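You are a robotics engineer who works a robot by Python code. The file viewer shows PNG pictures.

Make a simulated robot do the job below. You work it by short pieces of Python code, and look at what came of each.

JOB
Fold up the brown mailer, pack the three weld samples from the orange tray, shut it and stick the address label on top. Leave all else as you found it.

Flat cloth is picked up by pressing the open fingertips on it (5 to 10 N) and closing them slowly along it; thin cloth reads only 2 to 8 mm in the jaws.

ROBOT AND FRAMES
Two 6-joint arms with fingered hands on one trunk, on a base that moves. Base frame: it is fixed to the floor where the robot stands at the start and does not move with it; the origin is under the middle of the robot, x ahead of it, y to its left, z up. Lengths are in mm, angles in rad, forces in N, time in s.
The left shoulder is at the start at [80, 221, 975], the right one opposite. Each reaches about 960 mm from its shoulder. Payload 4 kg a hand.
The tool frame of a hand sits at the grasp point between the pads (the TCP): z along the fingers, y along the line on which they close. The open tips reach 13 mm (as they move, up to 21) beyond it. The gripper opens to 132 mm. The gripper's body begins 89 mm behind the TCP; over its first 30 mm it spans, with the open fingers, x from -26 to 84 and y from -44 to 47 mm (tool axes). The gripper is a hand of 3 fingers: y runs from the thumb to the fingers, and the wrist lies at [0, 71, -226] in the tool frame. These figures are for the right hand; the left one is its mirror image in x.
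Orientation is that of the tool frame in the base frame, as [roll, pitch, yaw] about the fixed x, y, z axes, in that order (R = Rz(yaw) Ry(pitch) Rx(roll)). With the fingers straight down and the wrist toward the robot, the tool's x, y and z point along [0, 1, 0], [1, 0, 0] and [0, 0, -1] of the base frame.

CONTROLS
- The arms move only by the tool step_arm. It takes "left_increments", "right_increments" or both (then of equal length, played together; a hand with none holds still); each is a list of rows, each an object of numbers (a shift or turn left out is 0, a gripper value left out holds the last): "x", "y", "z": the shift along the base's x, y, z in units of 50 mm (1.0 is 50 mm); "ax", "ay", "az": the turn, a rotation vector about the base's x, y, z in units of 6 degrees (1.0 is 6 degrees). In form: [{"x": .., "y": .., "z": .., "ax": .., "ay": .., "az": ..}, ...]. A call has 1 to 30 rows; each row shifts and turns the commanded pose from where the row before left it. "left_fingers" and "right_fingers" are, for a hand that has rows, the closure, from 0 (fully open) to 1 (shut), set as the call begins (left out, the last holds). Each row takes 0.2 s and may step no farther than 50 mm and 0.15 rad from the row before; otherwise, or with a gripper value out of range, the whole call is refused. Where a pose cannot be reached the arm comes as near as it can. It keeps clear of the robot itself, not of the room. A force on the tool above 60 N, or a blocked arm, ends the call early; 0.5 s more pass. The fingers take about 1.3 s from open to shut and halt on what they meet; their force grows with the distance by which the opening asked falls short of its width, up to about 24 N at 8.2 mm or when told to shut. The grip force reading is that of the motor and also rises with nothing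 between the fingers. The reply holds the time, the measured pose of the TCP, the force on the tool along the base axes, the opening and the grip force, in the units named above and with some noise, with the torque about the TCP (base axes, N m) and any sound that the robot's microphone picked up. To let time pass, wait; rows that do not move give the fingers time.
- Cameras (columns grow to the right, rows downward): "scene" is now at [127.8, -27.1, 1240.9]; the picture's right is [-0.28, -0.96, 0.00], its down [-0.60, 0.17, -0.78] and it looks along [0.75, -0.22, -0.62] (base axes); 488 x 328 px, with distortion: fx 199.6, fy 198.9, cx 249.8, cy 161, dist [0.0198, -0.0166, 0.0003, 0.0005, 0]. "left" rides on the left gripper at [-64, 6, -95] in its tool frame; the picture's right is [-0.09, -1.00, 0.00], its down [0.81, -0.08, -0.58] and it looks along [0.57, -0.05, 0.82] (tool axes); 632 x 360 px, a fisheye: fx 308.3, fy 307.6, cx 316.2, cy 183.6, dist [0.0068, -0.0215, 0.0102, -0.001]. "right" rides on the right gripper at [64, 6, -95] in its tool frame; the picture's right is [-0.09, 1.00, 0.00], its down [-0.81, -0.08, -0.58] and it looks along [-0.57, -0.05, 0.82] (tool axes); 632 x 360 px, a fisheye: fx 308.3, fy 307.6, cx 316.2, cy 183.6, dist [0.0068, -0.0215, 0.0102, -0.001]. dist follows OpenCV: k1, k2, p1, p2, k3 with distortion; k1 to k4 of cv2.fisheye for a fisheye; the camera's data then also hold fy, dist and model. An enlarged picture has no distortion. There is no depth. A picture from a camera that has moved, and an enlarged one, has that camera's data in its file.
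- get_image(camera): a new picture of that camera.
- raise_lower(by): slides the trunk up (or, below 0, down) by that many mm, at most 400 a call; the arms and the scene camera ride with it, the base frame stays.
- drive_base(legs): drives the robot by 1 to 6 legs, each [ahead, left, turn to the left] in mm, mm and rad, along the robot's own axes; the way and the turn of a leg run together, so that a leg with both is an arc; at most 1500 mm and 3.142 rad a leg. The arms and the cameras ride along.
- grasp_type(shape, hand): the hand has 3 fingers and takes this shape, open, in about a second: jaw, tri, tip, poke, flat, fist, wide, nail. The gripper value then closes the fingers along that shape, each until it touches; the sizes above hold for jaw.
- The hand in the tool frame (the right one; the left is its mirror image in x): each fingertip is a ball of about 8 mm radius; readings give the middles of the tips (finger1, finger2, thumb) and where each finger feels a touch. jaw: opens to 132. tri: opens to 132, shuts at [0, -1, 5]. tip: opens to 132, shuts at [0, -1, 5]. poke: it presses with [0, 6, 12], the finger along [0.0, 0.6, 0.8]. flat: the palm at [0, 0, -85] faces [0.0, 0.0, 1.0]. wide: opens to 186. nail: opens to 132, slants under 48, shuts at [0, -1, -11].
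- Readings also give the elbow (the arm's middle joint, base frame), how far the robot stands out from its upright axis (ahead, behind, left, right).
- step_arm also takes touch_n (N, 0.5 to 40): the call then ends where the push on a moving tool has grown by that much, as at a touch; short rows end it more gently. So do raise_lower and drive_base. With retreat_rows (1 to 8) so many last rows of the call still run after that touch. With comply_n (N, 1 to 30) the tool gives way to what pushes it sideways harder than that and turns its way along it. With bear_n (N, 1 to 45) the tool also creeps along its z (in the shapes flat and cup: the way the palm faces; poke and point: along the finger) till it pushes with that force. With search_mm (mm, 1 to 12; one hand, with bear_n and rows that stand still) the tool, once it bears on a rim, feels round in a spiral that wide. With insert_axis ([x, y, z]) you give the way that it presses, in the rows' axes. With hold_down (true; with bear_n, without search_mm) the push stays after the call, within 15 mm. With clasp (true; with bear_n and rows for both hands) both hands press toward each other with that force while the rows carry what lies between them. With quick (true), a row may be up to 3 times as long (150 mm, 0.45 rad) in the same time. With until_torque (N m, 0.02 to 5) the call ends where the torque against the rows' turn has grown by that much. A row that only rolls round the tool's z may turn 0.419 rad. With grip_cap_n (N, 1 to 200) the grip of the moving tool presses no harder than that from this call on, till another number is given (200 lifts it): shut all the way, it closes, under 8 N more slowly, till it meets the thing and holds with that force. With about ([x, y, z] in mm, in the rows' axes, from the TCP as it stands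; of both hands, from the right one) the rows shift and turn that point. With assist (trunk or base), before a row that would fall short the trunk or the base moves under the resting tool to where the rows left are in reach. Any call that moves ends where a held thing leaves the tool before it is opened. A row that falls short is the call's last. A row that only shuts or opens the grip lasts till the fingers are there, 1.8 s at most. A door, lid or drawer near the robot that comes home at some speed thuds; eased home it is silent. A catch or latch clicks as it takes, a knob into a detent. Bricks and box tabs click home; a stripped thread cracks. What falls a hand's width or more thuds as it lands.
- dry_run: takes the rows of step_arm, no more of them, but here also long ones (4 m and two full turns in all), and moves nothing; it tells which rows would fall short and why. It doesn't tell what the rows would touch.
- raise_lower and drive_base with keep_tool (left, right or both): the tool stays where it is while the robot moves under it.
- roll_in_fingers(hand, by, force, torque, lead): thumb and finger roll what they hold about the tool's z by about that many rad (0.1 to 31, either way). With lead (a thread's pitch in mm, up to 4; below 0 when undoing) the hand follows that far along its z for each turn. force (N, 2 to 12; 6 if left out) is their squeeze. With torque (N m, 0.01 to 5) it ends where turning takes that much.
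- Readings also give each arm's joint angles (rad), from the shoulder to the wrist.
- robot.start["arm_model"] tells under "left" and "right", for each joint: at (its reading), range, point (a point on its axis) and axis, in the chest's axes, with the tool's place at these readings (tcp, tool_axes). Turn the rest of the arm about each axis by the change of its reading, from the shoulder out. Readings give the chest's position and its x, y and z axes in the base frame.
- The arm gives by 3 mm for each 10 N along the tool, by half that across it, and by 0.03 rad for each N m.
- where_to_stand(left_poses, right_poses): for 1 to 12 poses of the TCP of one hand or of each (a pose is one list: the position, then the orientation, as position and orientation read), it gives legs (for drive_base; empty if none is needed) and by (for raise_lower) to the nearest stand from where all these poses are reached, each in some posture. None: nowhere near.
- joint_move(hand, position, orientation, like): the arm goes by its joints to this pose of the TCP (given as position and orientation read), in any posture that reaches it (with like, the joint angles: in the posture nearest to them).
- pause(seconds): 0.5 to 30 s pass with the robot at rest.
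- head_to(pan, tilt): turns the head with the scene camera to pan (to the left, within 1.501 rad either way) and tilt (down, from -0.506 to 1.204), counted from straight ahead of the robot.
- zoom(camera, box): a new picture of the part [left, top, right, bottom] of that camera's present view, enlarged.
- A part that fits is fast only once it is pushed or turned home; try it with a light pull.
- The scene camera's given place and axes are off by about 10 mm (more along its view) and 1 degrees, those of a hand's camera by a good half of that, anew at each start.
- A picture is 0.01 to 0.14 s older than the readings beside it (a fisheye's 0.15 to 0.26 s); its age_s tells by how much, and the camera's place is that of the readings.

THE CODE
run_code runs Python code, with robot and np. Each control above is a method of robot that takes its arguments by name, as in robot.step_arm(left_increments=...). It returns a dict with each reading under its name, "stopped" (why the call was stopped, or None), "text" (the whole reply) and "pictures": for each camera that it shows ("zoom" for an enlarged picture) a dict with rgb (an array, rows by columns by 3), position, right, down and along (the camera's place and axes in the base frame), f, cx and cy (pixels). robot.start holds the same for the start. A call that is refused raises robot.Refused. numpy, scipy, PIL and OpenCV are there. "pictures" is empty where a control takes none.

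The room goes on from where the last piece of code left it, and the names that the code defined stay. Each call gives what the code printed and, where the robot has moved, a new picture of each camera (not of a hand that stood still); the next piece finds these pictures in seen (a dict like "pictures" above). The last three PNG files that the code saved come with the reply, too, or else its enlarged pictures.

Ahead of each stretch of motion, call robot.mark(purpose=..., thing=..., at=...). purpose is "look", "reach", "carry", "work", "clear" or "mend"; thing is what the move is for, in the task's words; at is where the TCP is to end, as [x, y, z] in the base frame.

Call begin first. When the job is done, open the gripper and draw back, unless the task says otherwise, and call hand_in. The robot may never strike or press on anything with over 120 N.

Request:
begin()

```text
The code runs in /workdir/runs/start0.
clock: 0.0
left_position: [732.1, 221.8, 590.2]
left_orientation: [2.144, 0.0, 1.572]
left_contact_force: [0.7, -0.1, -0.5]
left_ft_torque: [0.0, 0.0, 0.01]
left_gripper_width: 131.7
left_grasp_force: 0.0
left_shape: jaw
left_fingertips: [[-12.4, 75.1, 5.3], [11.8, 74.4, 5.0], [-0.5, -74.9, 4.0]]
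left_joint angles: [0.0, 0.398, 0.0, 1.67, 0.0, -1.763, 0.0]
left_elbow: [261.6, 222.1, 643.3]
right_position: [273.8, -201.8, 1021.3]
right_orientation: [-3.141, 0.0, 1.572]
right_contact_force: [0.3, -0.3, 0.1]
right_ft_torque: [0.0, 0.01, 0.0]
right_gripper_width: 131.8
right_grasp_force: 0.0
right_shape: jaw
right_fingertips: [[12.1, 74.2, 5.1], [-12.2, 73.4, 5.5], [0.4, -75.7, 4.5]]
right_joint angles: [-0.07, 1.333, 0.0, 2.25, -0.049, 2.004, 0.033]
right_elbow: [449.0, -193.7, 922.1]
trunk travel left (down, up): [-227.0, 613.0]
robot x, y, heading: [1.0, 1.5, -0.005]
stands out: [788.0, 290.0, 293.0, 297.0]
chest position: [3.7, 0.0, 975.8]
chest axes: [[1.0, 0.0, -0.003], [0.0, 1.0, -0.0001], [0.003, 0.0001, 1.0]]
head pan, tilt: [-0.281, 0.67]
at 0 s; pictures: scene, right, left
```

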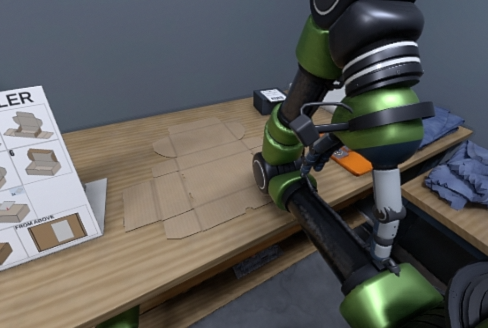

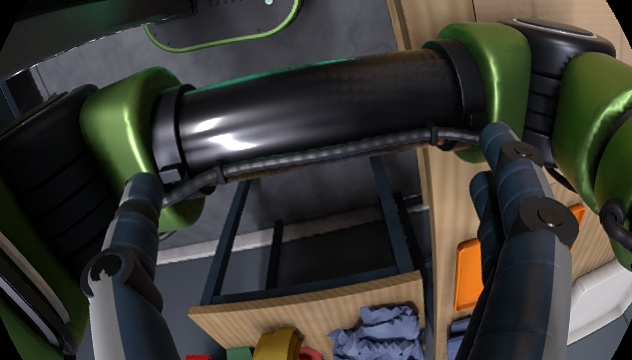

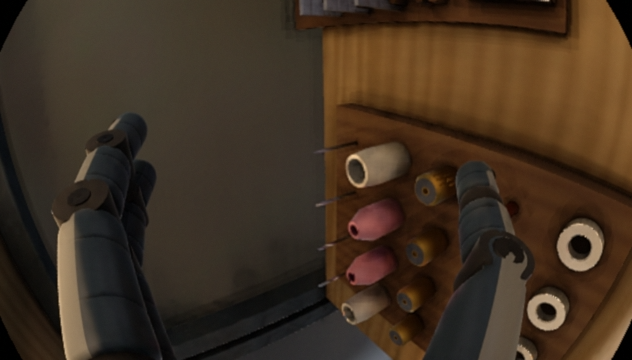

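```python
import cv2, os
from PIL import Image
print(robot.start.keys())
print(robot.start['arm_model'])
for k,v in robot.start['pictures'].items():
    print(k,{a:b for a,b in v.items() if a!='rgb'})
def save(rgb,name,scale=1):
    im=Image.fromarray(np.asarray(rgb).astype(np.uint8))
    if scale!=1: im=im.resize((int(im.width*scale),int(im.height*scale)),Image.LANCZOS)
    im.save(name)
r=robot.zoom(camera='scene',box=[0,80,130,280]); print({a:b for a,b in r['pictures']['zoom'].items() if a!='rgb'}, r['pictures']['zoom']['rgb'].shape)
r=robot.zoom(camera='scene',box=[110,100,300,250])
r=robot.zoom(camera='scene',box=[240,60,488,230])
```

```text
dict_keys(['stopped', 'text', 'clock', 'left_position', 'left_orientation', 'left_contact_force', 'left_ft_torque', 'left_gripper_width', 'left_grasp_force', 'left_shape', 'left_fingertips', 'left_joint angles', 'left_elbow', 'right_position', 'right_orientation', 'right_contact_force', 'right_ft_torque', 'right_gripper_width', 'right_grasp_force', 'right_shape', 'right_fingertips', 'right_joint angles', 'right_elbow', 'trunk travel left (down, up)', 'robot x, y, heading', 'stands out', 'chest position', 'chest axes', 'head pan, tilt', 'pictures', 'arm_model'])
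{'left': {'at': [0.0, 0.39706, 0.0, 1.67011, 0.0, -1.76348, 0.0], 'range': [[-1.8675, 1.8675], [-1.15192, 2.16421], [0.0, 0.0], [0.03491, 2.56563], [-2.86234, 2.86234], [-2.00713, 2.00713], [-3.00197, 3.00197]], 'point': [[76.7, 220.7, 104.0], [77.0, 220.7, 0.4], [120.9, 220.8, -103.2], [258.1, 220.8, -330.2], [372.3, 220.8, -311.1], [576.5, 220.8, -199.7], [597.6, 220.8, -266.4]], 'axis': [[-0.003, -0.0001, 1.0], [0.0, -1.0, -0.0001], [0.0, 0.0, 0.0], [0.0, -1.0, -0.0001], [-0.8778, 0.0, -0.4791], [0.0, -1.0, -0.0001], [-0.3021, -0.0001, 0.9533]], 'slides': [False, False, False, False, False, False, False], 'tcp': [729.0, 220.8, -380.3], 'tool_axes': [[0.0, 1.0, 0.0001], [0.5361, -0.0001, 0.8442], [0.8442, 0.0001, -0.5361]]}, 'right': {'at': [-0.07016, 1.33361, 0.0, 2.25043, -0.04939, 2.00381, 0.03316], 'range': [[-1.8675, 1.8675], [-1.15192, 2.16421], [0.0, 0.0], [0.03491, 2.56563], [-2.86234, 2.86234], [-2.00713, 2.00713], [-3.00197, 3.00197]], 'point': [[76.7, -220.9, 104.0], [77.0, -220.9, 0.4], [186.2, -213.3, -25.8], [449.7, -194.8, -49.8], [436.8, -195.6, 65.4], [336.9, -202.6, 275.2], [292.1, -202.6, 221.4]], 'axis': [[0.003, 0.0001, -1.0], [0.07, -0.9975, 0.0001], [0.0, 0.0, 0.0], [0.07, -0.9975, 0.0001], [-0.4298, -0.0301, 0.9024], [0.0255, -0.9995, -0.0212], [-0.639, 0.0, -0.7692]], 'slides': [False, False, False, False, False, False, False], 'tcp': [267.3, -202.6, 49.3], 'tool_axes': [[0.0, 1.0, 0.0], [1.0, 0.0, 0.005], [0.005, 0.0, -1.0]]}}
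scene {'position': array([ 127.8,  -27.1, 1240.9]), 'right': array([-2.777e-01, -9.607e-01,  9.000e-04]), 'down': array([-0.5986,  0.1723, -0.7823]), 'along': array([ 0.7514, -0.2178, -0.6228]), 'f': 199.6, 'cx': 249.8, 'cy': 161.0, 'fy': 198.9, 'dist': array([ 0.0198, -0.0166,  0.0003,  0.0005,  0.    ]), 'model': 'radial', 'age_s': 0.054}
right {'position': array([ 279.9, -140.2, 1118.7]), 'right': array([ 9.957e-01, -9.220e-02,  4.000e-04]), 'down': array([-0.0757, -0.815 ,  0.5745]), 'along': array([-0.0527, -0.5721, -0.8185]), 'f': 308.3, 'cx': 316.2, 'cy': 183.6, 'fy': 307.6, 'dist': array([ 0.0068, -0.0215,  0.0102, -0.001 ]), 'model': 'fisheye', 'age_s': 0.234}
left {'position': array([656.4, 156.5, 645.3]), 'right': array([-0.5375, -0.0932, -0.8381]), 'down': array([-0.5242,  0.8155,  0.2454]), 'along': array([ 0.6605,  0.5712, -0.4872]), 'f': 308.3, 'cx': 316.2, 'cy': 183.6, 'fy': 307.6, 'dist': array([ 0.0068, -0.0215,  0.0102, -0.001 ]), 'model': 'fisheye', 'age_s': 0.221}
{'position': array([ 127.8,  -27.1, 1240.9]), 'right': array([-2.777e-01, -9.607e-01,  9.000e-04]), 'down': array([-0.5986,  0.1723, -0.7823]), 'along': array([ 0.7514, -0.2178, -0.6228]), 'f': 317.4, 'cx': 424.8, 'cy': 131.9, 'age_s': 0.054} (327, 488, 3)
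at 0 s; pictures: 002_zoom.png, 003_zoom.png, 004_zoom.png
```

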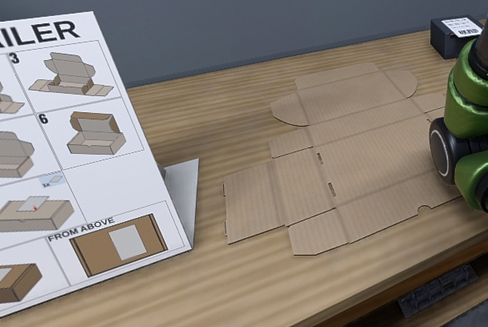

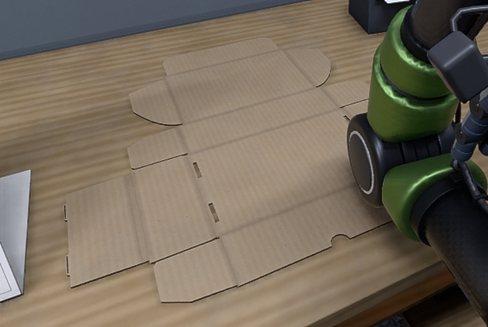

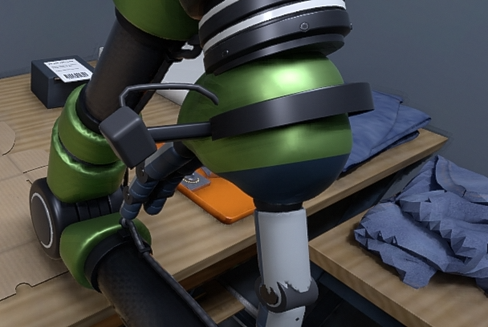

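```python
robot.mark(purpose='look',thing='mailer instruction card',at=[273.8,-201.8,1021.3])
r=robot.head_to(pan=0.45,tilt=0.62)
print(r['text'])
r=robot.get_image(camera='scene'); P_a=r['pictures']['scene']
save(P_a['rgb'],'a.png',2)
print({a:b for a,b in P_a.items() if a!='rgb'})
```

```text
clock: 1.5
left_position: [731.8, 222.2, 590.3]
left_orientation: [2.144, 0.0, 1.572]
left_contact_force: [0.0, -1.0, 0.3]
left_ft_torque: [-0.02, 0.0, 0.01]
left_gripper_width: 131.7
left_grasp_force: 0.0
left_shape: jaw
left_fingertips: [[-12.4, 75.1, 5.3], [11.8, 74.4, 5.0], [-0.5, -74.9, 4.0]]
left_joint angles: [0.0, 0.398, 0.0, 1.67, 0.0, -1.765, 0.0]
left_elbow: [261.6, 222.1, 643.3]
right_position: [273.9, -201.4, 1020.9]
right_orientation: [-3.141, 0.0, 1.572]
right_contact_force: [-0.1, 0.6, 0.1]
right_ft_torque: [0.02, 0.02, -0.01]
right_gripper_width: 131.8
right_grasp_force: 0.1
right_shape: jaw
right_fingertips: [[12.1, 74.2, 5.1], [-12.2, 73.4, 5.5], [0.4, -75.7, 4.5]]
right_joint angles: [-0.072, 1.332, 0.0, 2.251, -0.051, 2.004, 0.033]
right_elbow: [453.4, -194.1, 924.1]
trunk travel left (down, up): [-227.0, 613.0]
robot x, y, heading: [1.0, 1.5, -0.005]
stands out: [787.0, 290.0, 293.0, 297.0]
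chest position: [3.7, 0.0, 975.8]
chest axes: [[1.0, 0.0, -0.003], [0.0, 1.0, -0.0001], [0.003, 0.0001, 1.0]]
head pan, tilt: [0.449, 0.621]
{'position': array([ 123.9,   43.6, 1245.7]), 'right': array([ 0.4339, -0.901 , -0.0012]), 'down': array([-0.5267, -0.2526, -0.8116]), 'along': array([ 0.7309,  0.3528, -0.5842]), 'f': 199.6, 'cx': 249.8, 'cy': 161.0, 'fy': 198.9, 'dist': array([ 0.0198, -0.0166,  0.0003,  0.0005,  0.    ]), 'model': 'radial', 'age_s': 0.049}
at 1 s; pictures: scene, a.png
```

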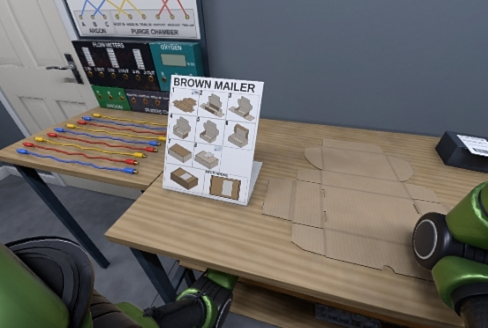

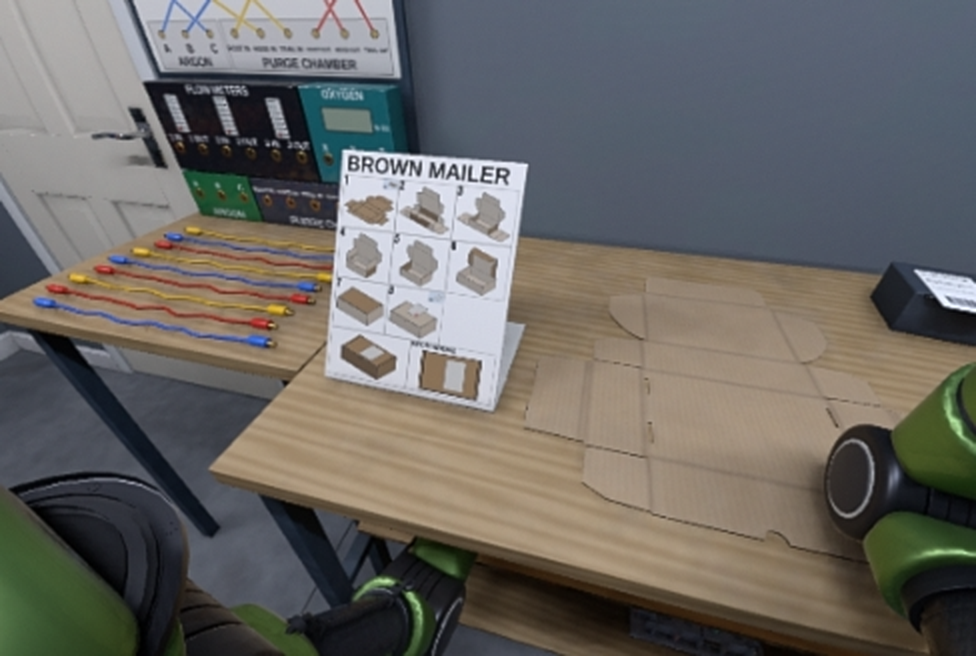

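```python
def zoom(cam,box,name=None,scale=2):
    r=robot.zoom(camera=cam,box=list(box)); p=r['pictures']['zoom']
    if name: save(p['rgb'],name,scale)
    return p
z=zoom('scene',[163,82,263,148],'z1.png',2.5)
z=zoom('scene',[160,112,260,178],'z2.png',2.5)
z=zoom('scene',[158,145,258,211],'z3.png',2.5)
```

```text
at 1 s; pictures: z1.png, z2.png, z3.png
```

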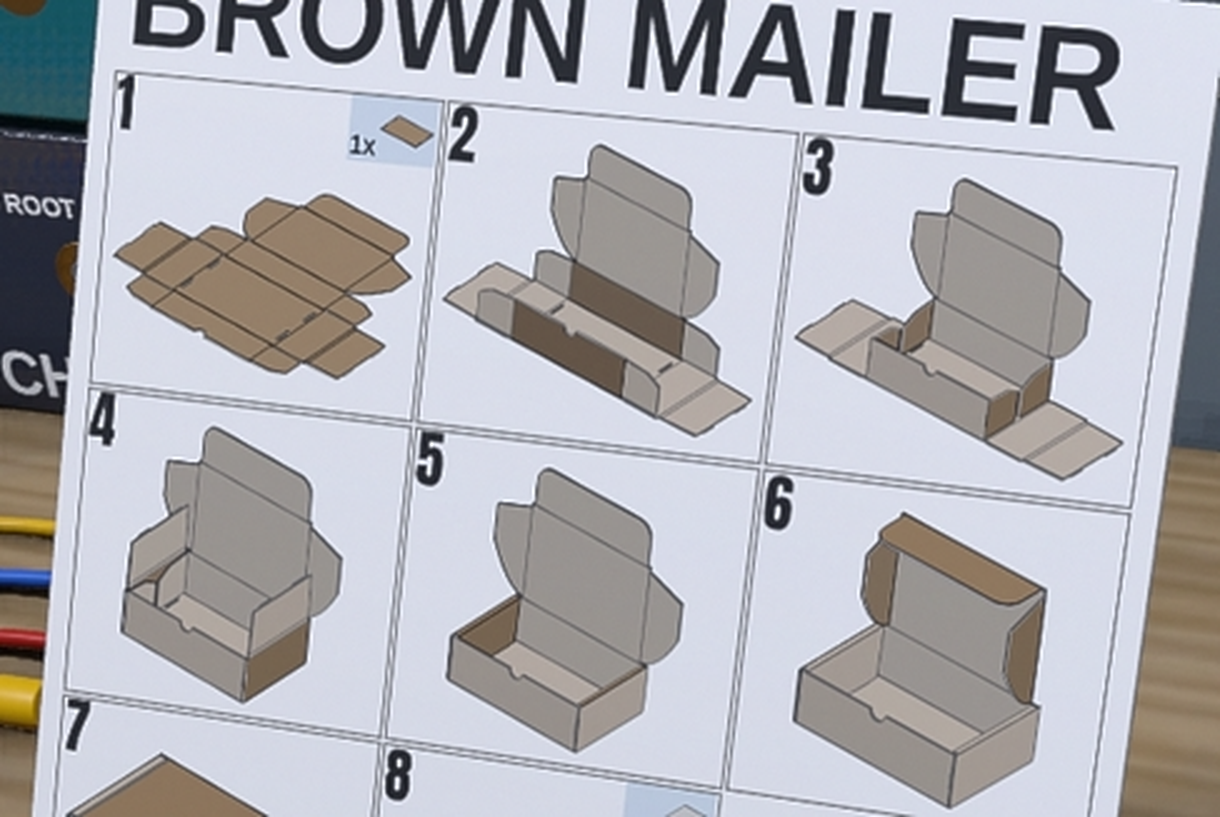

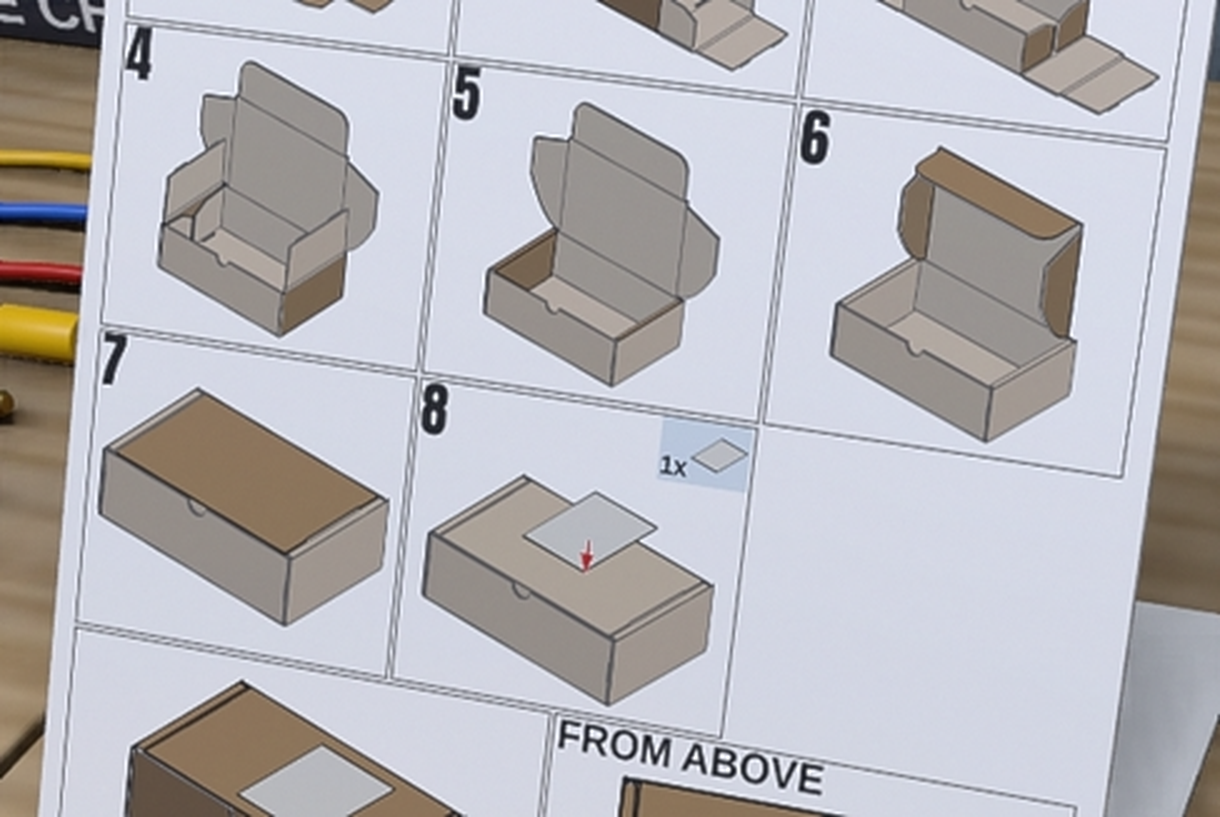

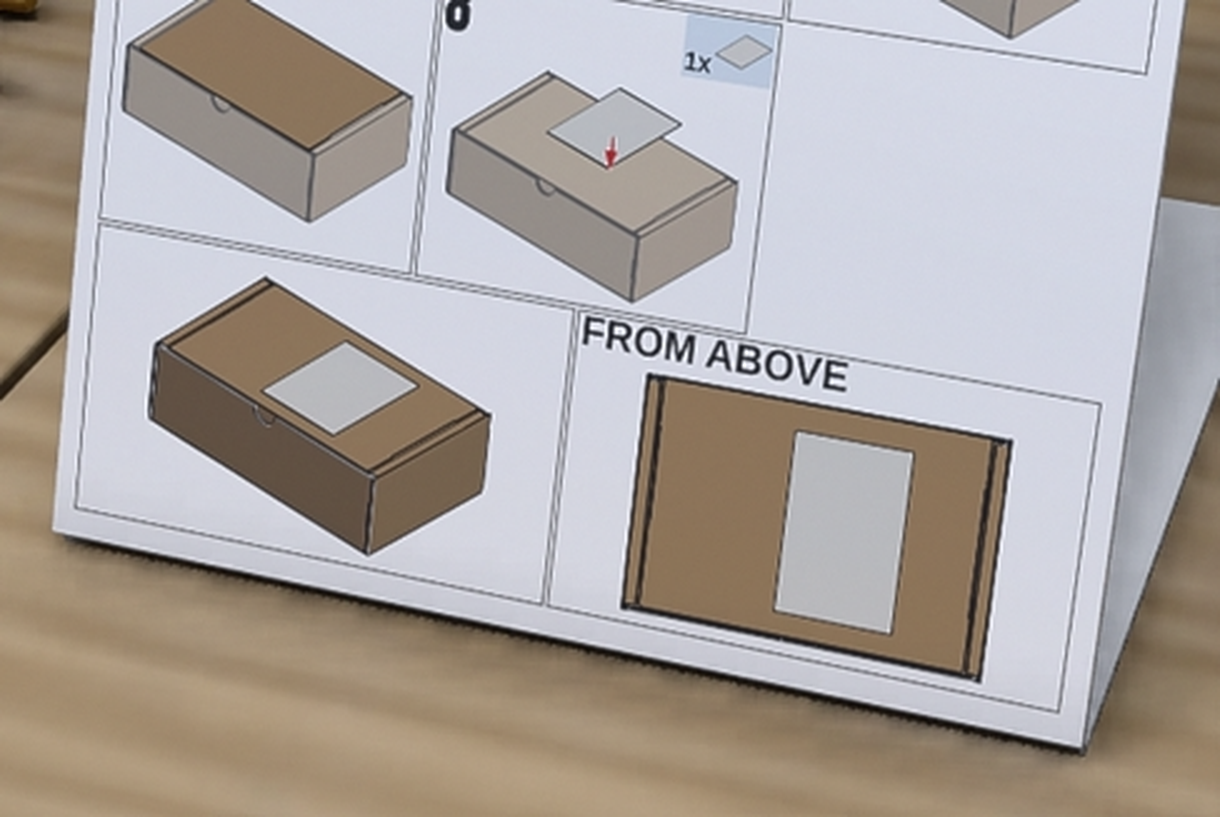

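```python
zA1=zoom('scene',[250,125,470,285],'z1.png',2.5)
zA2=zoom('scene',[90,200,330,328],'z2.png',2.5)
zA3=zoom('scene',[400,115,488,185],'z3.png',2)
```

```text
at 1 s; pictures: z1.png, z2.png, z3.png
```

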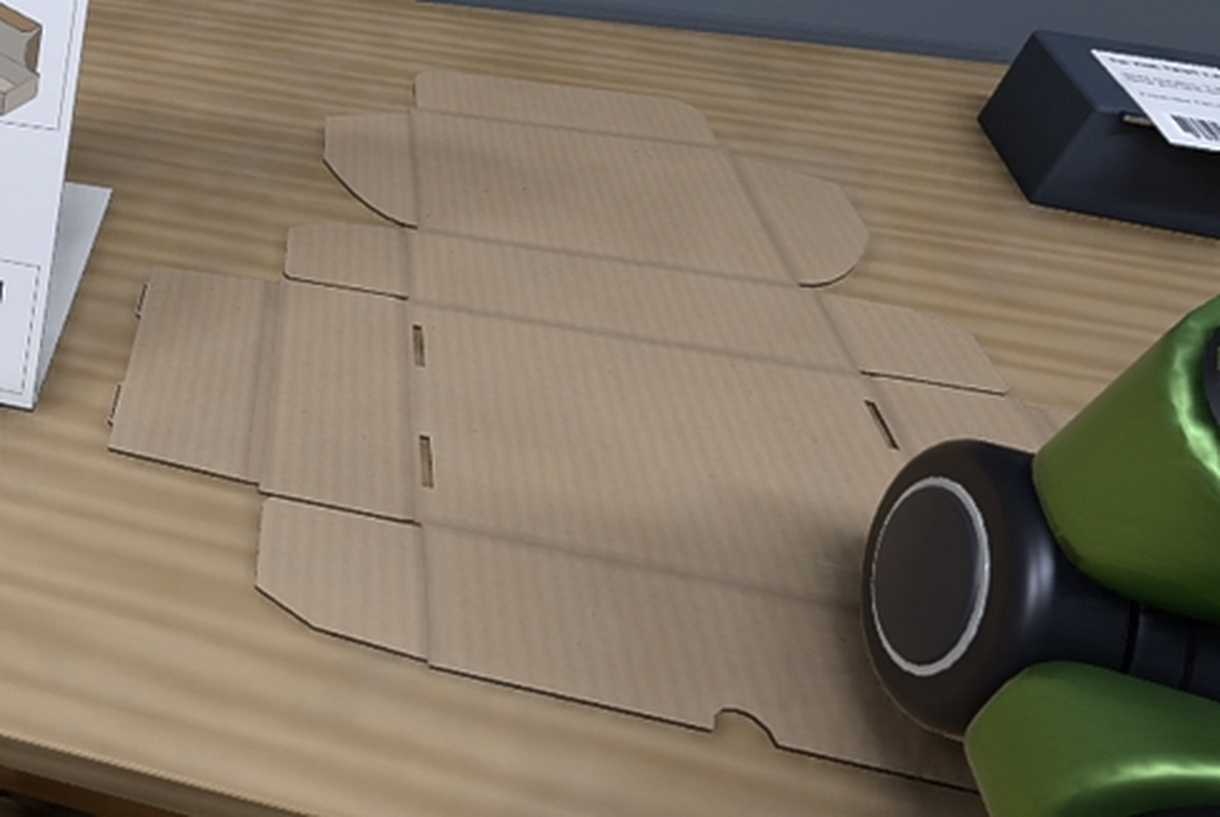

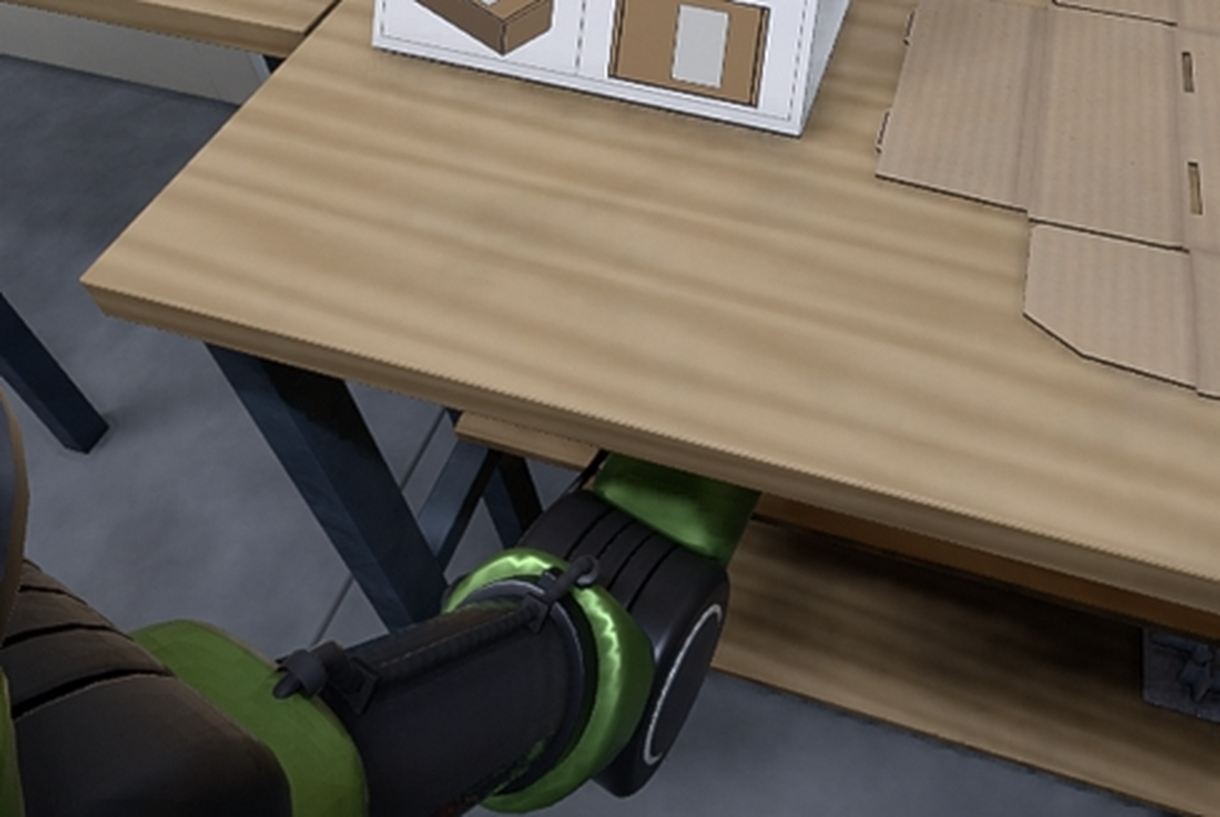

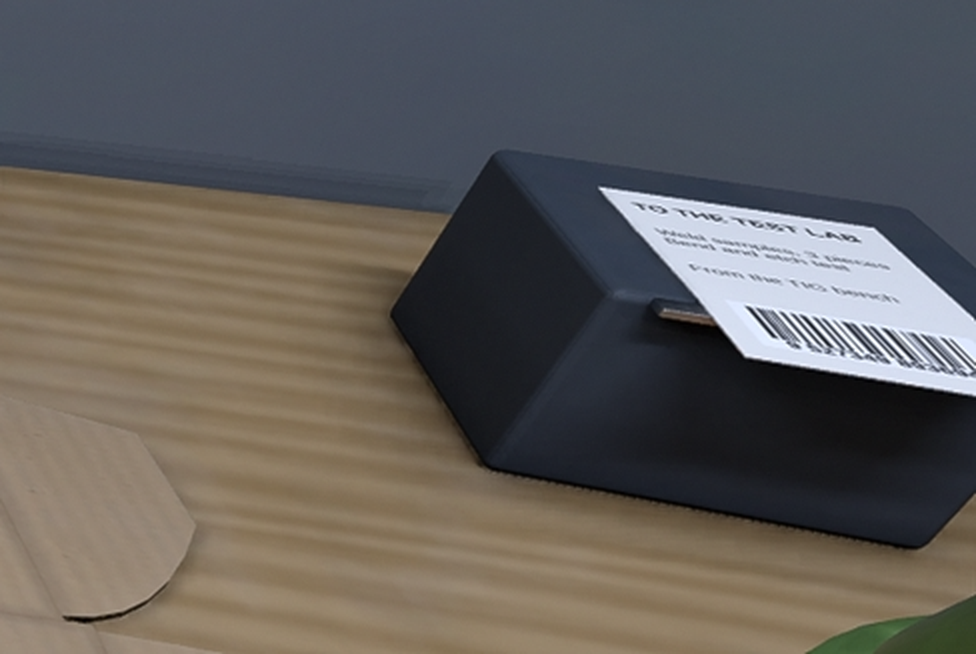

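```python
lib = r'''
import numpy as np, cv2
from PIL import Image
from scipy.spatial.transform import Rotation as Rot
def save(rgb,name,scale=1):
    im=Image.fromarray(np.asarray(rgb).astype(np.uint8))
    if scale!=1: im=im.resize((int(im.width*scale),int(im.height*scale)),Image.LANCZOS)
    im.save(name)
def camR(p): return np.array([p['right'],p['down'],p['along']]).T
def Kof(p): return np.array([[p['f'],0,p['cx']],[0,p.get('fy',p['f']),p['cy']],[0,0,1.]])
def ray(p,uv):
    uv=np.array(uv,float).reshape(-1,1,2); K=Kof(p); m=p.get('model')
    if m=='fisheye': n=cv2.fisheye.undistortPoints(uv,K,np.array(p['dist'],float))
    elif m=='radial': n=cv2.undistortPoints(uv,K,np.array(p['dist'],float))
    else: n=cv2.undistortPoints(uv,K,None)
    n=n.reshape(-1,2); d=np.c_[n,np.ones(len(n))]@camR(p).T
    return d/np.linalg.norm(d,axis=1)[:,None]
def onz(p,uv,z):
    d=ray(p,uv); o=np.array(p['position']); t=(z-o[2])/d[:,2]; return o+d*t[:,None]
def onplane(p,uv,p0,n):
    d=ray(p,uv); o=np.array(p['position']); t=((np.array(p0)-o)@np.array(n))/(d@np.array(n)); return o+d*t[:,None]
def proj(p,X):
    X=np.array(X,float).reshape(-1,3); c=(X-np.array(p['position']))@camR(p); K=Kof(p); m=p.get('model')
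    if m=='fisheye':
        r=np.hypot(c[:,0],c[:,1]); th=np.arctan2(r,c[:,2]); k=p['dist']
        td=th*(1+k[0]*th**2+k[1]*th**4+k[2]*th**6+k[3]*th**8); s=td/np.maximum(r,1e-9)
        return np.c_[K[0,0]*c[:,0]*s+K[0,2],K[1,1]*c[:,1]*s+K[1,2]]
    u,_=cv2.projectPoints(c.reshape(-1,1,3),np.zeros(3),np.zeros(3),K,np.array(p['dist'],float) if m=='radial' else None)
    return u.reshape(-1,2)
def tri(obs):
    A=np.zeros((3,3)); b=np.zeros(3)
    for p,uv in obs:
        d=ray(p,uv)[0]; M=np.eye(3)-np.outer(d,d); A+=M; b+=M@np.array(p['position'])
    X=np.linalg.solve(A,b)
    return X,[float(np.linalg.norm(np.cross(ray(p,uv)[0],X-np.array(p['position'])))) for p,uv in obs]
def ortho(p,z,x0,x1,y0,y1,res=1.0):
    xs=np.arange(x1,x0,-res); ys=np.arange(y1,y0,-res)
    Y,X=np.meshgrid(ys,xs); P=np.c_[X.ravel(),Y.ravel(),np.full(X.size,z)]
    uv=proj(p,P).astype(np.float32); c=(P-np.array(p['position']))@np.array(p['along']); uv[c<1]=-100
    return cv2.remap(np.asarray(p['rgb']).astype(np.uint8),uv[:,0].reshape(X.shape),uv[:,1].reshape(X.shape),cv2.INTER_CUBIC)
def Rrpy(o): return Rot.from_euler('xyz',o).as_matrix()
def rpy(R): return Rot.from_matrix(R).as_euler('xyz')
'''
open('/workdir/lib1.py','w').write(lib); exec(lib)
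P0=robot.start['pictures']['scene']
# feature match between the two head views
g0=cv2.cvtColor(P0['rgb'].astype(np.uint8),cv2.COLOR_RGB2GRAY)
for nm,uv0,uvA in [('card corner',(102,235),(246.5,205.5))]:
    print(nm,tri([(P0,uv0),(P_a,uvA)]))
for z in (850,880,910):
    print(z,onz(P_a,[(105,235),(300,290),(246.5,205.5)],z).round(0).tolist(), onz(P0,[(102,235),(150,301),(300,222)],z).round(0).tolist())
ims=[np.hstack([ortho(P0,z,400,1100,-350,450,1.5),ortho(P_a,z,400,1100,-350,450,1.5)]) for z in (880,)]
save(ims[0],'o.png')
```

```text
card corner (array([421.30089655, 195.45638445, 873.12188251]), [1.9357807038530648, 1.9357807038532466])
850 [[224.0, 451.0, 850.0], [303.0, 31.0, 850.0], [437.0, 204.0, 850.0]] [[442.0, 210.0, 850.0], [285.0, 100.0, 850.0], [354.0, -211.0, 850.0]]
880 [[216.0, 420.0, 880.0], [289.0, 32.0, 880.0], [413.0, 192.0, 880.0]] [[418.0, 192.0, 880.0], [273.0, 90.0, 880.0], [337.0, -197.0, 880.0]]
910 [[209.0, 389.0, 910.0], [275.0, 33.0, 910.0], [390.0, 180.0, 910.0]] [[394.0, 174.0, 910.0], [261.0, 81.0, 910.0], [319.0, -183.0, 910.0]]
at 1 s; pictures: o.png
```

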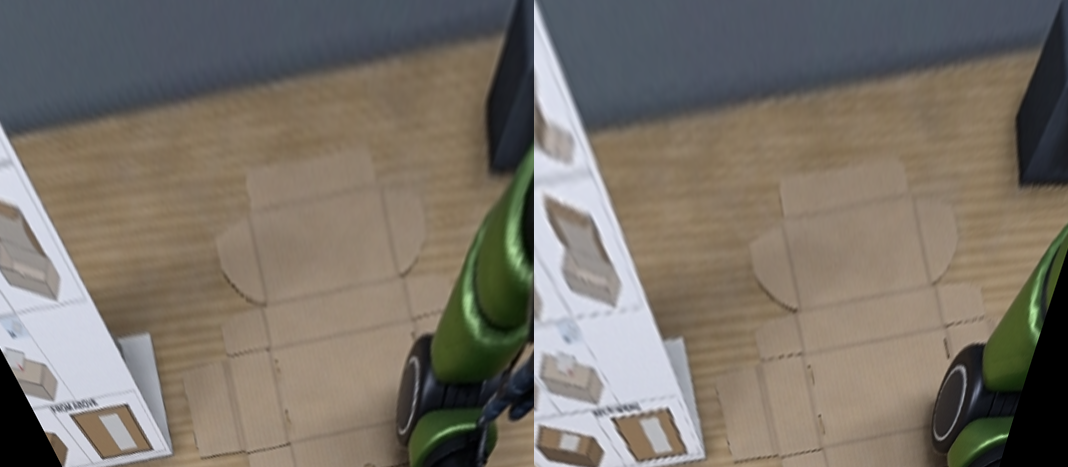

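```python
AM=robot.start['arm_model']
lib2=r'''
from scipy.optimize import least_squares
JI=[0,1,3,4,5,6]
def rotax(a,t):
    a=np.array(a,float); a/=np.linalg.norm(a); K=np.array([[0,-a[2],a[1]],[a[2],0,-a[0]],[-a[1],a[0],0]])
    return np.eye(3)+np.sin(t)*K+(1-np.cos(t))*K@K
def fk(h,q,chest=None):
    m=AM[h]; R=np.eye(3); t=np.zeros(3); pts=[]
    for i in range(7):
        p=np.array(m['point'][i]); pts.append(R@p+t)
        if i==2: continue
        Ri=rotax(m['axis'][i],q[i]-m['at'][i]); t=t+R@(p-Ri@p); R=R@Ri
    P=R@np.array(m['tcp'])+t; T=R@np.array(m['tool_axes']).T
    if chest is not None:
        c,A=chest; return c+A@P, A@T, [c+A@p for p in pts]
    return P,T,pts
def chest_of(r): return np.array(r['chest position']),np.array(r['chest axes']).T
def ik(h,P,R,chest,q0):
    m=AM[h]; lo=np.array([m['range'][i][0] for i in JI]); hi=np.array([m['range'][i][1] for i in JI])
    def full(x):
        q=np.zeros(7); q[JI]=x; return q
    def f(x):
        p,T,_=fk(h,full(x),chest); return np.r_[(p-P),200*Rot.from_matrix(T@R.T).as_rotvec()]
    x0=np.clip(np.array(q0)[JI],lo+1e-3,hi-1e-3)
    s=least_squares(f,x0,bounds=(lo,hi),max_nfev=60)
    return full(s.x),np.linalg.norm(s.fun),float(min((s.x-lo).min(),(hi-s.x).min()))
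'''
open('/workdir/lib2.py','w').write(lib2); exec(lib2)
S=robot.start
for h in ('left','right'):
    p,T,pts=fk(h,S[h+'_joint angles'],chest_of(S)); print(p.round(1),rpy(T).round(3),np.array(pts).round(0).tolist())
R0=Rrpy(S['left_orientation'])
for P in ([600,222,590],[450,222,590],[300,222,590],[200,222,590],[180,222,560]):
    q,e,mg=ik('left',np.array(P,float),R0,chest_of(S),S['left_joint angles']); print(P,q.round(2),round(e,1),np.array(fk('left',q,chest_of(S))[2])[[3,5]].round(0).tolist())
r=robot.dry_run(left_increments=[{'x':-1}]*11); print(r['text'])
```

```text
[732.  220.8 593.9] [ 2.138 -0.     1.571] [[81.0, 221.0, 1080.0], [81.0, 221.0, 976.0], [124.0, 221.0, 872.0], [261.0, 221.0, 645.0], [375.0, 221.0, 664.0], [580.0, 221.0, 775.0], [601.0, 221.0, 708.0]]
[ 271.3 -202.7 1024.3] [3.14  0.    1.571] [[81.0, -221.0, 1080.0], [81.0, -221.0, 976.0], [190.0, -213.0, 949.0], [453.0, -195.0, 924.0], [441.0, -196.0, 1040.0], [342.0, -203.0, 1250.0], [297.0, -203.0, 1196.0]]
[600, 222, 590] [ 0.    0.08  0.    2.11  0.   -1.89 -0.  ] 0.0 [[148.0, 221.0, 605.0], [449.0, 222.0, 772.0]]
[450, 222, 590] [ 0.   -0.33  0.    2.5   0.   -1.88 -0.  ] 0.0 [[-4.0, 220.0, 609.0], [299.0, 222.0, 772.0]]
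[300, 222, 590] [ 0.04 -0.99  0.    2.57  0.02 -1.11 -0.04] 54.4 [[-213.0, 209.0, 740.0], [129.0, 223.0, 702.0]]
[200, 222, 590] [ 1.87 -0.93  0.    2.57  0.33 -1.9  -1.89] 71.2 [[162.0, -45.0, 722.0], [62.0, 283.0, 705.0]]
[180, 222, 560] [ 1.87 -0.96  0.    2.57  0.24 -1.81 -1.91] 60.4 [[164.0, -53.0, 731.0], [64.0, 275.0, 703.0]]
left hand would fall short: row 7, 8, 9, 10, 11 (row 7: joint 3 at its end (1 is at the shoulder); short by 41.0 mm and 0.0 rad; the last pose is in reach with the trunk moved by 200.0 mm; with assist the robot looks for a place from which the rows are in reach)
left fingertips at the last pose, as now bent (base frame): [[226.0, 209.0, 650.0], [226.0, 233.0, 650.0], [145.0, 221.0, 525.0]]
at 1 s; pictures: scene
```

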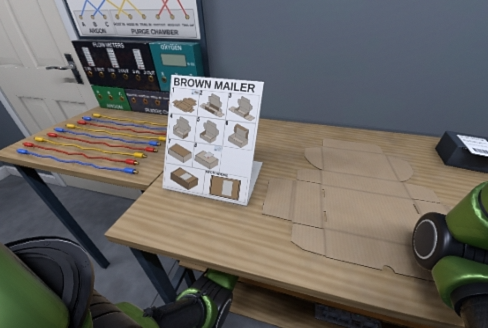

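```python
def Rzy(z,y):
    z=np.array(z,float); z/=np.linalg.norm(z); y=np.array(y,float); y=y-z*(y@z); y/=np.linalg.norm(y)
    return np.c_[np.cross(y,z),y,z]
def aik(h,P,R,chest):
    """analytic ik, both wrist flips; returns list of (q,margin)"""
    c,A=chest; m=AM[h]
    Pc=A.T@(np.array(P,float)-c); Rc=A.T@R
    W=Pc+Rc@WOFF
    sh=np.array([76.8,220.8 if h=='left' else -220.8,0.4])
    d=W-sh; yaw=np.arctan2(d[1],d[0]); r=np.hypot(d[0],d[1]); z=d[2]
    D=np.hypot(r,z); cg=(D*D-L1*L1-L2*L2)/(2*L1*L2)
    if abs(cg)>1: return []
    g=np.arccos(cg); a1=np.arctan2(z,r)-np.arctan2(L2*np.sin(g),L1+L2*np.cos(g))
    q2=a1-A1_0; q4=g-G_0
    fa=FA_0+q2+q4
    Rf=rotax([0,0,1],yaw)@rotax([0,-1,0],fa)   # x along forearm
    M=Rf.T@Rc@TOOL0.T   # = Rx(-q5) Ry(-q6) Rx(-q7)
    out=[]
    e=Rot.from_matrix(M).as_euler('XYX')
    for a,b,cc in ((e[0],e[1],e[2]),(e[0]+np.pi,-e[1],e[2]+np.pi)):
        w=lambda t:(t+np.pi)%(2*np.pi)-np.pi
        s=1 if h=='left' else -1
        q=np.array([s*yaw,q2,0,q4,w(-a*s),-b,w(-cc*s)])
        rg=np.array(m['range']); mg=min((q-rg[:,0])[JI].min(),(rg[:,1]-q)[JI].min())
        out.append((q,mg))
    return out
m=AM['left']; pt=np.array(m['point']); at=m['at']
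u=pt[3]-pt[1]; v=pt[5]-pt[3]; L1=np.linalg.norm(u); L2=np.linalg.norm(v)
A1_0=np.arctan2(u[2],u[0])-at[1]; G_0=np.arctan2(v[2],v[0])-np.arctan2(u[2],u[0])-at[3]
fa=np.arctan2(-m['axis'][4][2],-m['axis'][4][0]); FA_0=fa-at[1]-at[3]
T0=np.array(m['tool_axes']).T; WOFF=T0.T@(pt[5]-np.array(m['tcp']))
TOOL0=rotax([0,-1,0],fa+at[5]).T@T0
print(L1,L2,WOFF,TOOL0.round(3))
for h in ('left','right'):
    q=np.array([0.3,0.5,0,1.2,0.7,-1.0,0.9]); p,T,_=fk(h,q,chest_of(S)); print([ (a.round(2),round(b,2)) for a,b in aik(h,p,T,chest_of(S))])
import warnings; warnings.filterwarnings('ignore')
for up in (200,300,400,500,600):
  for dist in (450,550,650):
    ch=(np.array([0,0,976.+up]),np.eye(3)); s=''
    for psi in range(-180,180,20):
        R=Rzy([0,0,-1],[np.cos(np.radians(psi)),np.sin(np.radians(psi)),0])
        so=aik('left',[dist,60,880],R,ch)
        if not so: s+=' -- '; continue
        q,mg=max(so,key=lambda t:t[1]); el=fk('left',q,ch)[2][3][2]
        s+=('%3d'%(mg*100) if mg>0 else '  x')+('!' if el<960 else ' ')
    print(up,dist,s)
print('       ',''.join('%4d'%p for p in range(-180,180,20)))
```

```text
376.9530209455815 344.1058122147895 [ 1.8060000e-02  7.0707270e+01 -2.2556016e+02] [[-0.    -0.643  0.766]
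 [ 1.    -0.     0.   ]
 [ 0.     0.766  0.643]]
[(array([ 0.3,  0.5,  0. ,  1.2,  0.7, -1. ,  0.9]), np.float64(1.01)), (array([ 0.3 ,  0.5 ,  0.  ,  1.2 , -2.44,  1.  , -2.24]), np.float64(0.42))]
[(array([ 0.3,  0.5,  0. ,  1.2,  0.7, -1. ,  0.9]), np.float64(1.01)), (array([ 0.3 ,  0.5 ,  0.  ,  1.2 , -2.44,  1.  , -2.24]), np.float64(0.42))]
200 450   3!  x!  x!  x!  x!  x!  x!  x!  x!  x!  x!  x!  x!  x!  x!  x!  4!  x!
200 550   9! 11!  0!  x!  x!  x!  x!  x!  x!  x!  x!  x!  x!  x!  x! 10! 12!  x!
200 650   8! 28! 17!  3!  x!  x   x   x   x   x   x   x   x!  x! 11! 24! 20!  x!
300 450  21! 22!  7!  x!  x!  x!  x!  x!  x!  x!  x!  x!  x!  x! 12! 27! 11!  x!
300 550  15! 34! 20!  3!  x!  x   x   x   x   x   x   x   x   0! 18! 32! 19!  x!
300 650  12  45  35  19   1   x   x   x   x   x   x   x   x  11  28  43  27   x 
400 450  31  49  30   9   x   x   x   x   x   x   x   x   x  16  36  53  18   x 
400 550  22  58  41  22   2   x   x   x   x   x   x   x   0  19  39  56  27   x 
400 650  18  56  56  38  21   6   x   x   x   x   x   1  14  31  49  66  35   x 
500 450  41  74  52  31  10   x   x   x   x   x   x   x  17  38  60  68  26   x 
500 550  30  72  64  43  24   8   x   x   x   x   x   6  22  41  61  76  36   x 
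500 650  26  71  81  63  50  --  --  --  --  --  --  --  30  56  73  88  46   x 
600 450  55  98  76  54  35  19   8   2   1   4  12  24  41  61  83  85  37   x 
600 550  43  91  89  69  53  44  --  --  --  --  --  40  52  67  87  96  50   x 
600 650  45  41  --  --  --  --  --  --  --  --  --  --  --  --  --  --  52   3 
        -180-160-140-120-100 -80 -60 -40 -20   0  20  40  60  80 100 120 140 160
at 1 s; pictures: none, as the robot has not moved
```

```python
PR0=robot.get_image(camera='right')['pictures']['right']
im=PR0['rgb'].astype(np.uint8).copy()
im=cv2.resize((255*(im/255.)**0.7).astype(np.uint8),None,fx=2,fy=2,interpolation=cv2.INTER_CUBIC)
for x in range(-1200,601,200):
    for y in range(-1400,401,200):
        uv=proj(PR0,[x,y,0])[0]*2
        if 0<uv[0]<1264 and 0<uv[1]<720:
            cv2.circle(im,(int(uv[0]),int(uv[1])),2,(255,255,0),-1); cv2.putText(im,'%d,%d'%(x//100,y//100),(int(uv[0])+2,int(uv[1])),0,0.35,(255,255,0),1)
save(im,'o.png')
print(onz(PR0,[(190,308),(420,272),(392,20),(430,200)],865).round(0))
print(onz(PR0,[(190,308),(420,272)],750).round(0))
```

```text
[[  31. -550.  865.]
 [ 391. -478.  865.]
 [ 339. -163.  865.]
 [ 386. -350.  865.]]
[[ -82. -736.  750.]
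 [ 442. -631.  750.]]
at 1 s; pictures: o.png
```

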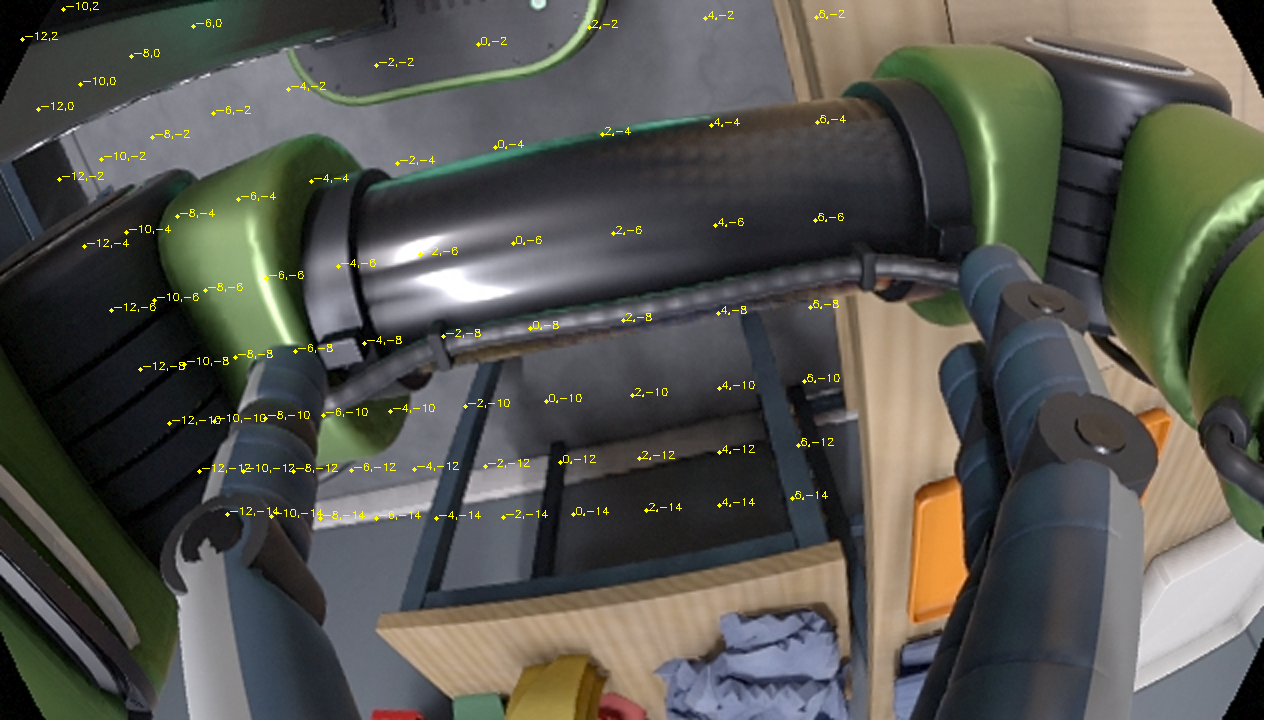

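```python
for nm,uv in [('upper shelf L',(455,430)),('upper shelf R',(1150,630)),('lower L',(720,665)),('lower R',(1200,810)),('table corner',(82,282)),('table R',(1215,580))]:
    print(nm,[onz(zA2,np.array(uv)/2.5,z)[0].round(0).tolist() for z in (200,300,400,500,600,860)])
PL0=robot.get_image(camera='left')['pictures']['left']
for nm,uv in [('far edge a',(325,40)),('far edge b',(328,300)),('rack corner',(338,105)),('cup',(580,243)),('right edge',(620,60))]:
    print(nm,[onz(PL0,uv,z)[0].round(0).tolist() for z in (300,400,450,500)])
save((255*(PL0['rgb']/255.)**0.55),'o.png',2)
```

```text
upper shelf L [[443.0, 610.0, 200.0], [412.0, 556.0, 300.0], [382.0, 502.0, 400.0], [351.0, 447.0, 500.0], [321.0, 393.0, 600.0], [241.0, 252.0, 860.0]]
upper shelf R [[573.0, -69.0, 200.0], [530.0, -58.0, 300.0], [487.0, -48.0, 400.0], [444.0, -37.0, 500.0], [401.0, -26.0, 600.0], [289.0, 2.0, 860.0]]
lower L [[385.0, 262.0, 200.0], [360.0, 241.0, 300.0], [335.0, 220.0, 400.0], [310.0, 199.0, 500.0], [285.0, 178.0, 600.0], [220.0, 124.0, 860.0]]
lower R [[465.0, -128.0, 200.0], [433.0, -112.0, 300.0], [400.0, -95.0, 400.0], [367.0, -79.0, 500.0], [335.0, -62.0, 600.0], [250.0, -20.0, 860.0]]
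table corner [[388.0, 1123.0, 200.0], [362.0, 1020.0, 300.0], [337.0, 916.0, 400.0], [312.0, 813.0, 500.0], [287.0, 710.0, 600.0], [221.0, 442.0, 860.0]]
table R [[639.0, -115.0, 200.0], [590.0, -100.0, 300.0], [540.0, -85.0, 400.0], [491.0, -70.0, 500.0], [442.0, -55.0, 600.0], [314.0, -15.0, 860.0]]
far edge a [[1148.0, 242.0, 300.0], [1006.0, 218.0, 400.0], [934.0, 205.0, 450.0], [863.0, 193.0, 500.0]]
far edge b [[1007.0, 884.0, 300.0], [905.0, 673.0, 400.0], [855.0, 568.0, 450.0], [804.0, 463.0, 500.0]]
rack corner [[1084.0, 355.0, 300.0], [960.0, 298.0, 400.0], [898.0, 269.0, 450.0], [836.0, 240.0, 500.0]]
cup [[628.0, 323.0, 300.0], [636.0, 275.0, 400.0], [640.0, 251.0, 450.0], [644.0, 227.0, 500.0]]
right edge [[674.0, 132.0, 300.0], [669.0, 139.0, 400.0], [666.0, 143.0, 450.0], [664.0, 146.0, 500.0]]
at 1 s; pictures: o.png
```

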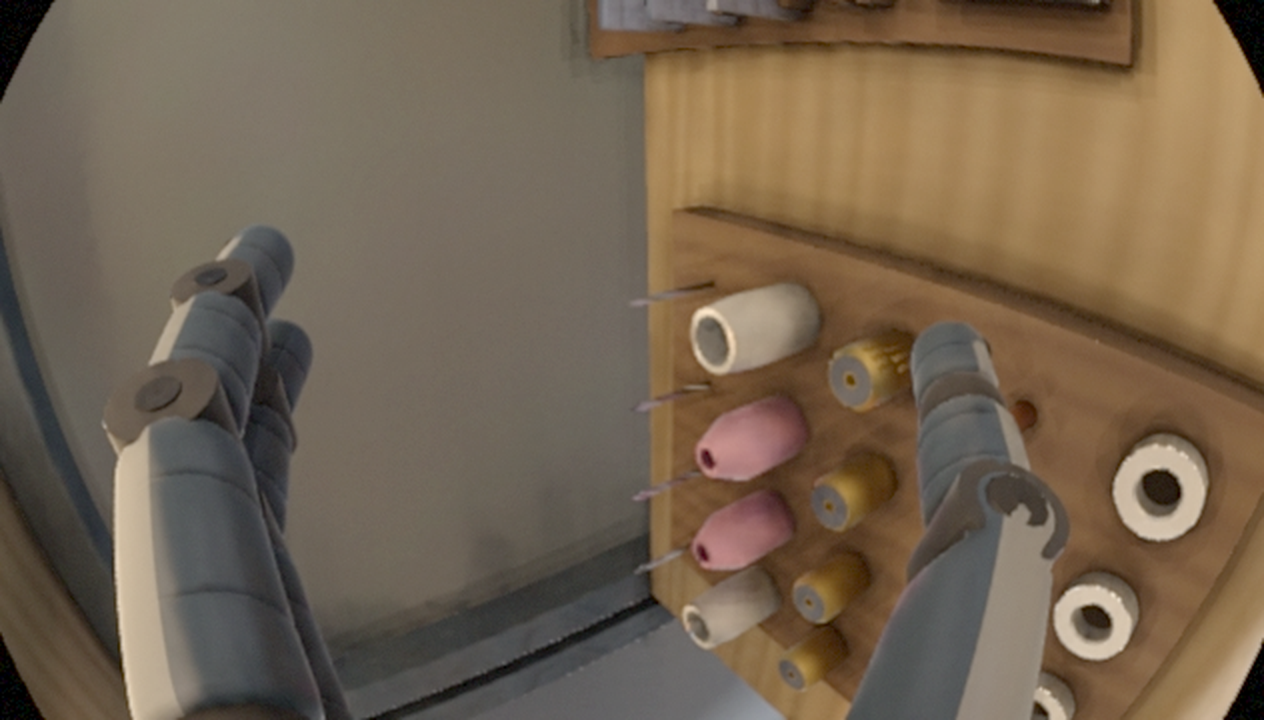

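```python
last={}
def upd(r):
    last.update({k:v for k,v in r.items() if k not in('pictures',)})
    return r
def show(r,hs=('left','right')):
    upd(r)
    if r.get('stopped'): print('STOPPED:',r['stopped'])
    for h in hs:
        if h+'_position' in r:
            print(h[0].upper(),np.round(r[h+'_position'],1).tolist(),np.round(r[h+'_orientation'],3).tolist(),'F',np.round(r[h+'_contact_force'],1).tolist(),'w',r[h+'_gripper_width'],'g',r[h+'_grasp_force'],'q',np.round(r[h+'_joint angles'],2).tolist())
    known=('clock','left_position','left_orientation','left_contact_force','left_ft_torque','left_gripper_width','left_grasp_force','left_shape','left_fingertips','left_joint','left_elbow','right_position','right_orientation','right_contact_force','right_ft_torque','right_gripper_width','right_grasp_force','right_shape','right_fingertips','right_joint','right_elbow','trunk travel','robot x','stands out','chest','head pan')
    for l in r['text'].split('\n'):
        if not l.startswith(known): print('  |',l)
robot.mark(purpose='clear',thing='left hand out from under the bench',at=[160,222,590])
r=robot.drive_base(legs=[[-330,0,0]]); show(r); print(r['robot x, y, heading'])
if not r['stopped']:
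    r=robot.step_arm(left_increments=[{'x':-0.5}]+[{'x':-0.95}]*4+[{'x':-0.6}]); show(r); print(r['chest position'],r['left_elbow'])
```

```text
STOPPED: stopped in leg 1: the robot was blocked (the scanner: something stands in an arm's way); the commanded pose is now the measured one
L [542.1, 220.0, 590.2] [2.144, -0.001, 1.568] F [1.0, 0.6, 0.3] w 131.7 g 0.1 q [0.0, 0.4, 0.0, 1.67, 0.0, -1.76, 0.0]
R [82.7, -203.4, 1022.3] [-3.14, 0.0, 1.567] F [-0.5, 0.4, -0.2] w 131.8 g 0.1 q [-0.07, 1.33, 0.0, 2.25, -0.05, 2.0, 0.03]
  | stops so far: 1
  | stopped in leg 1: the robot was blocked (the scanner: something stands in an arm's way); the commanded pose is now the measured one
[-190.9, -0.2, 0.002]
at 7 s; pictures: scene, right, left
```

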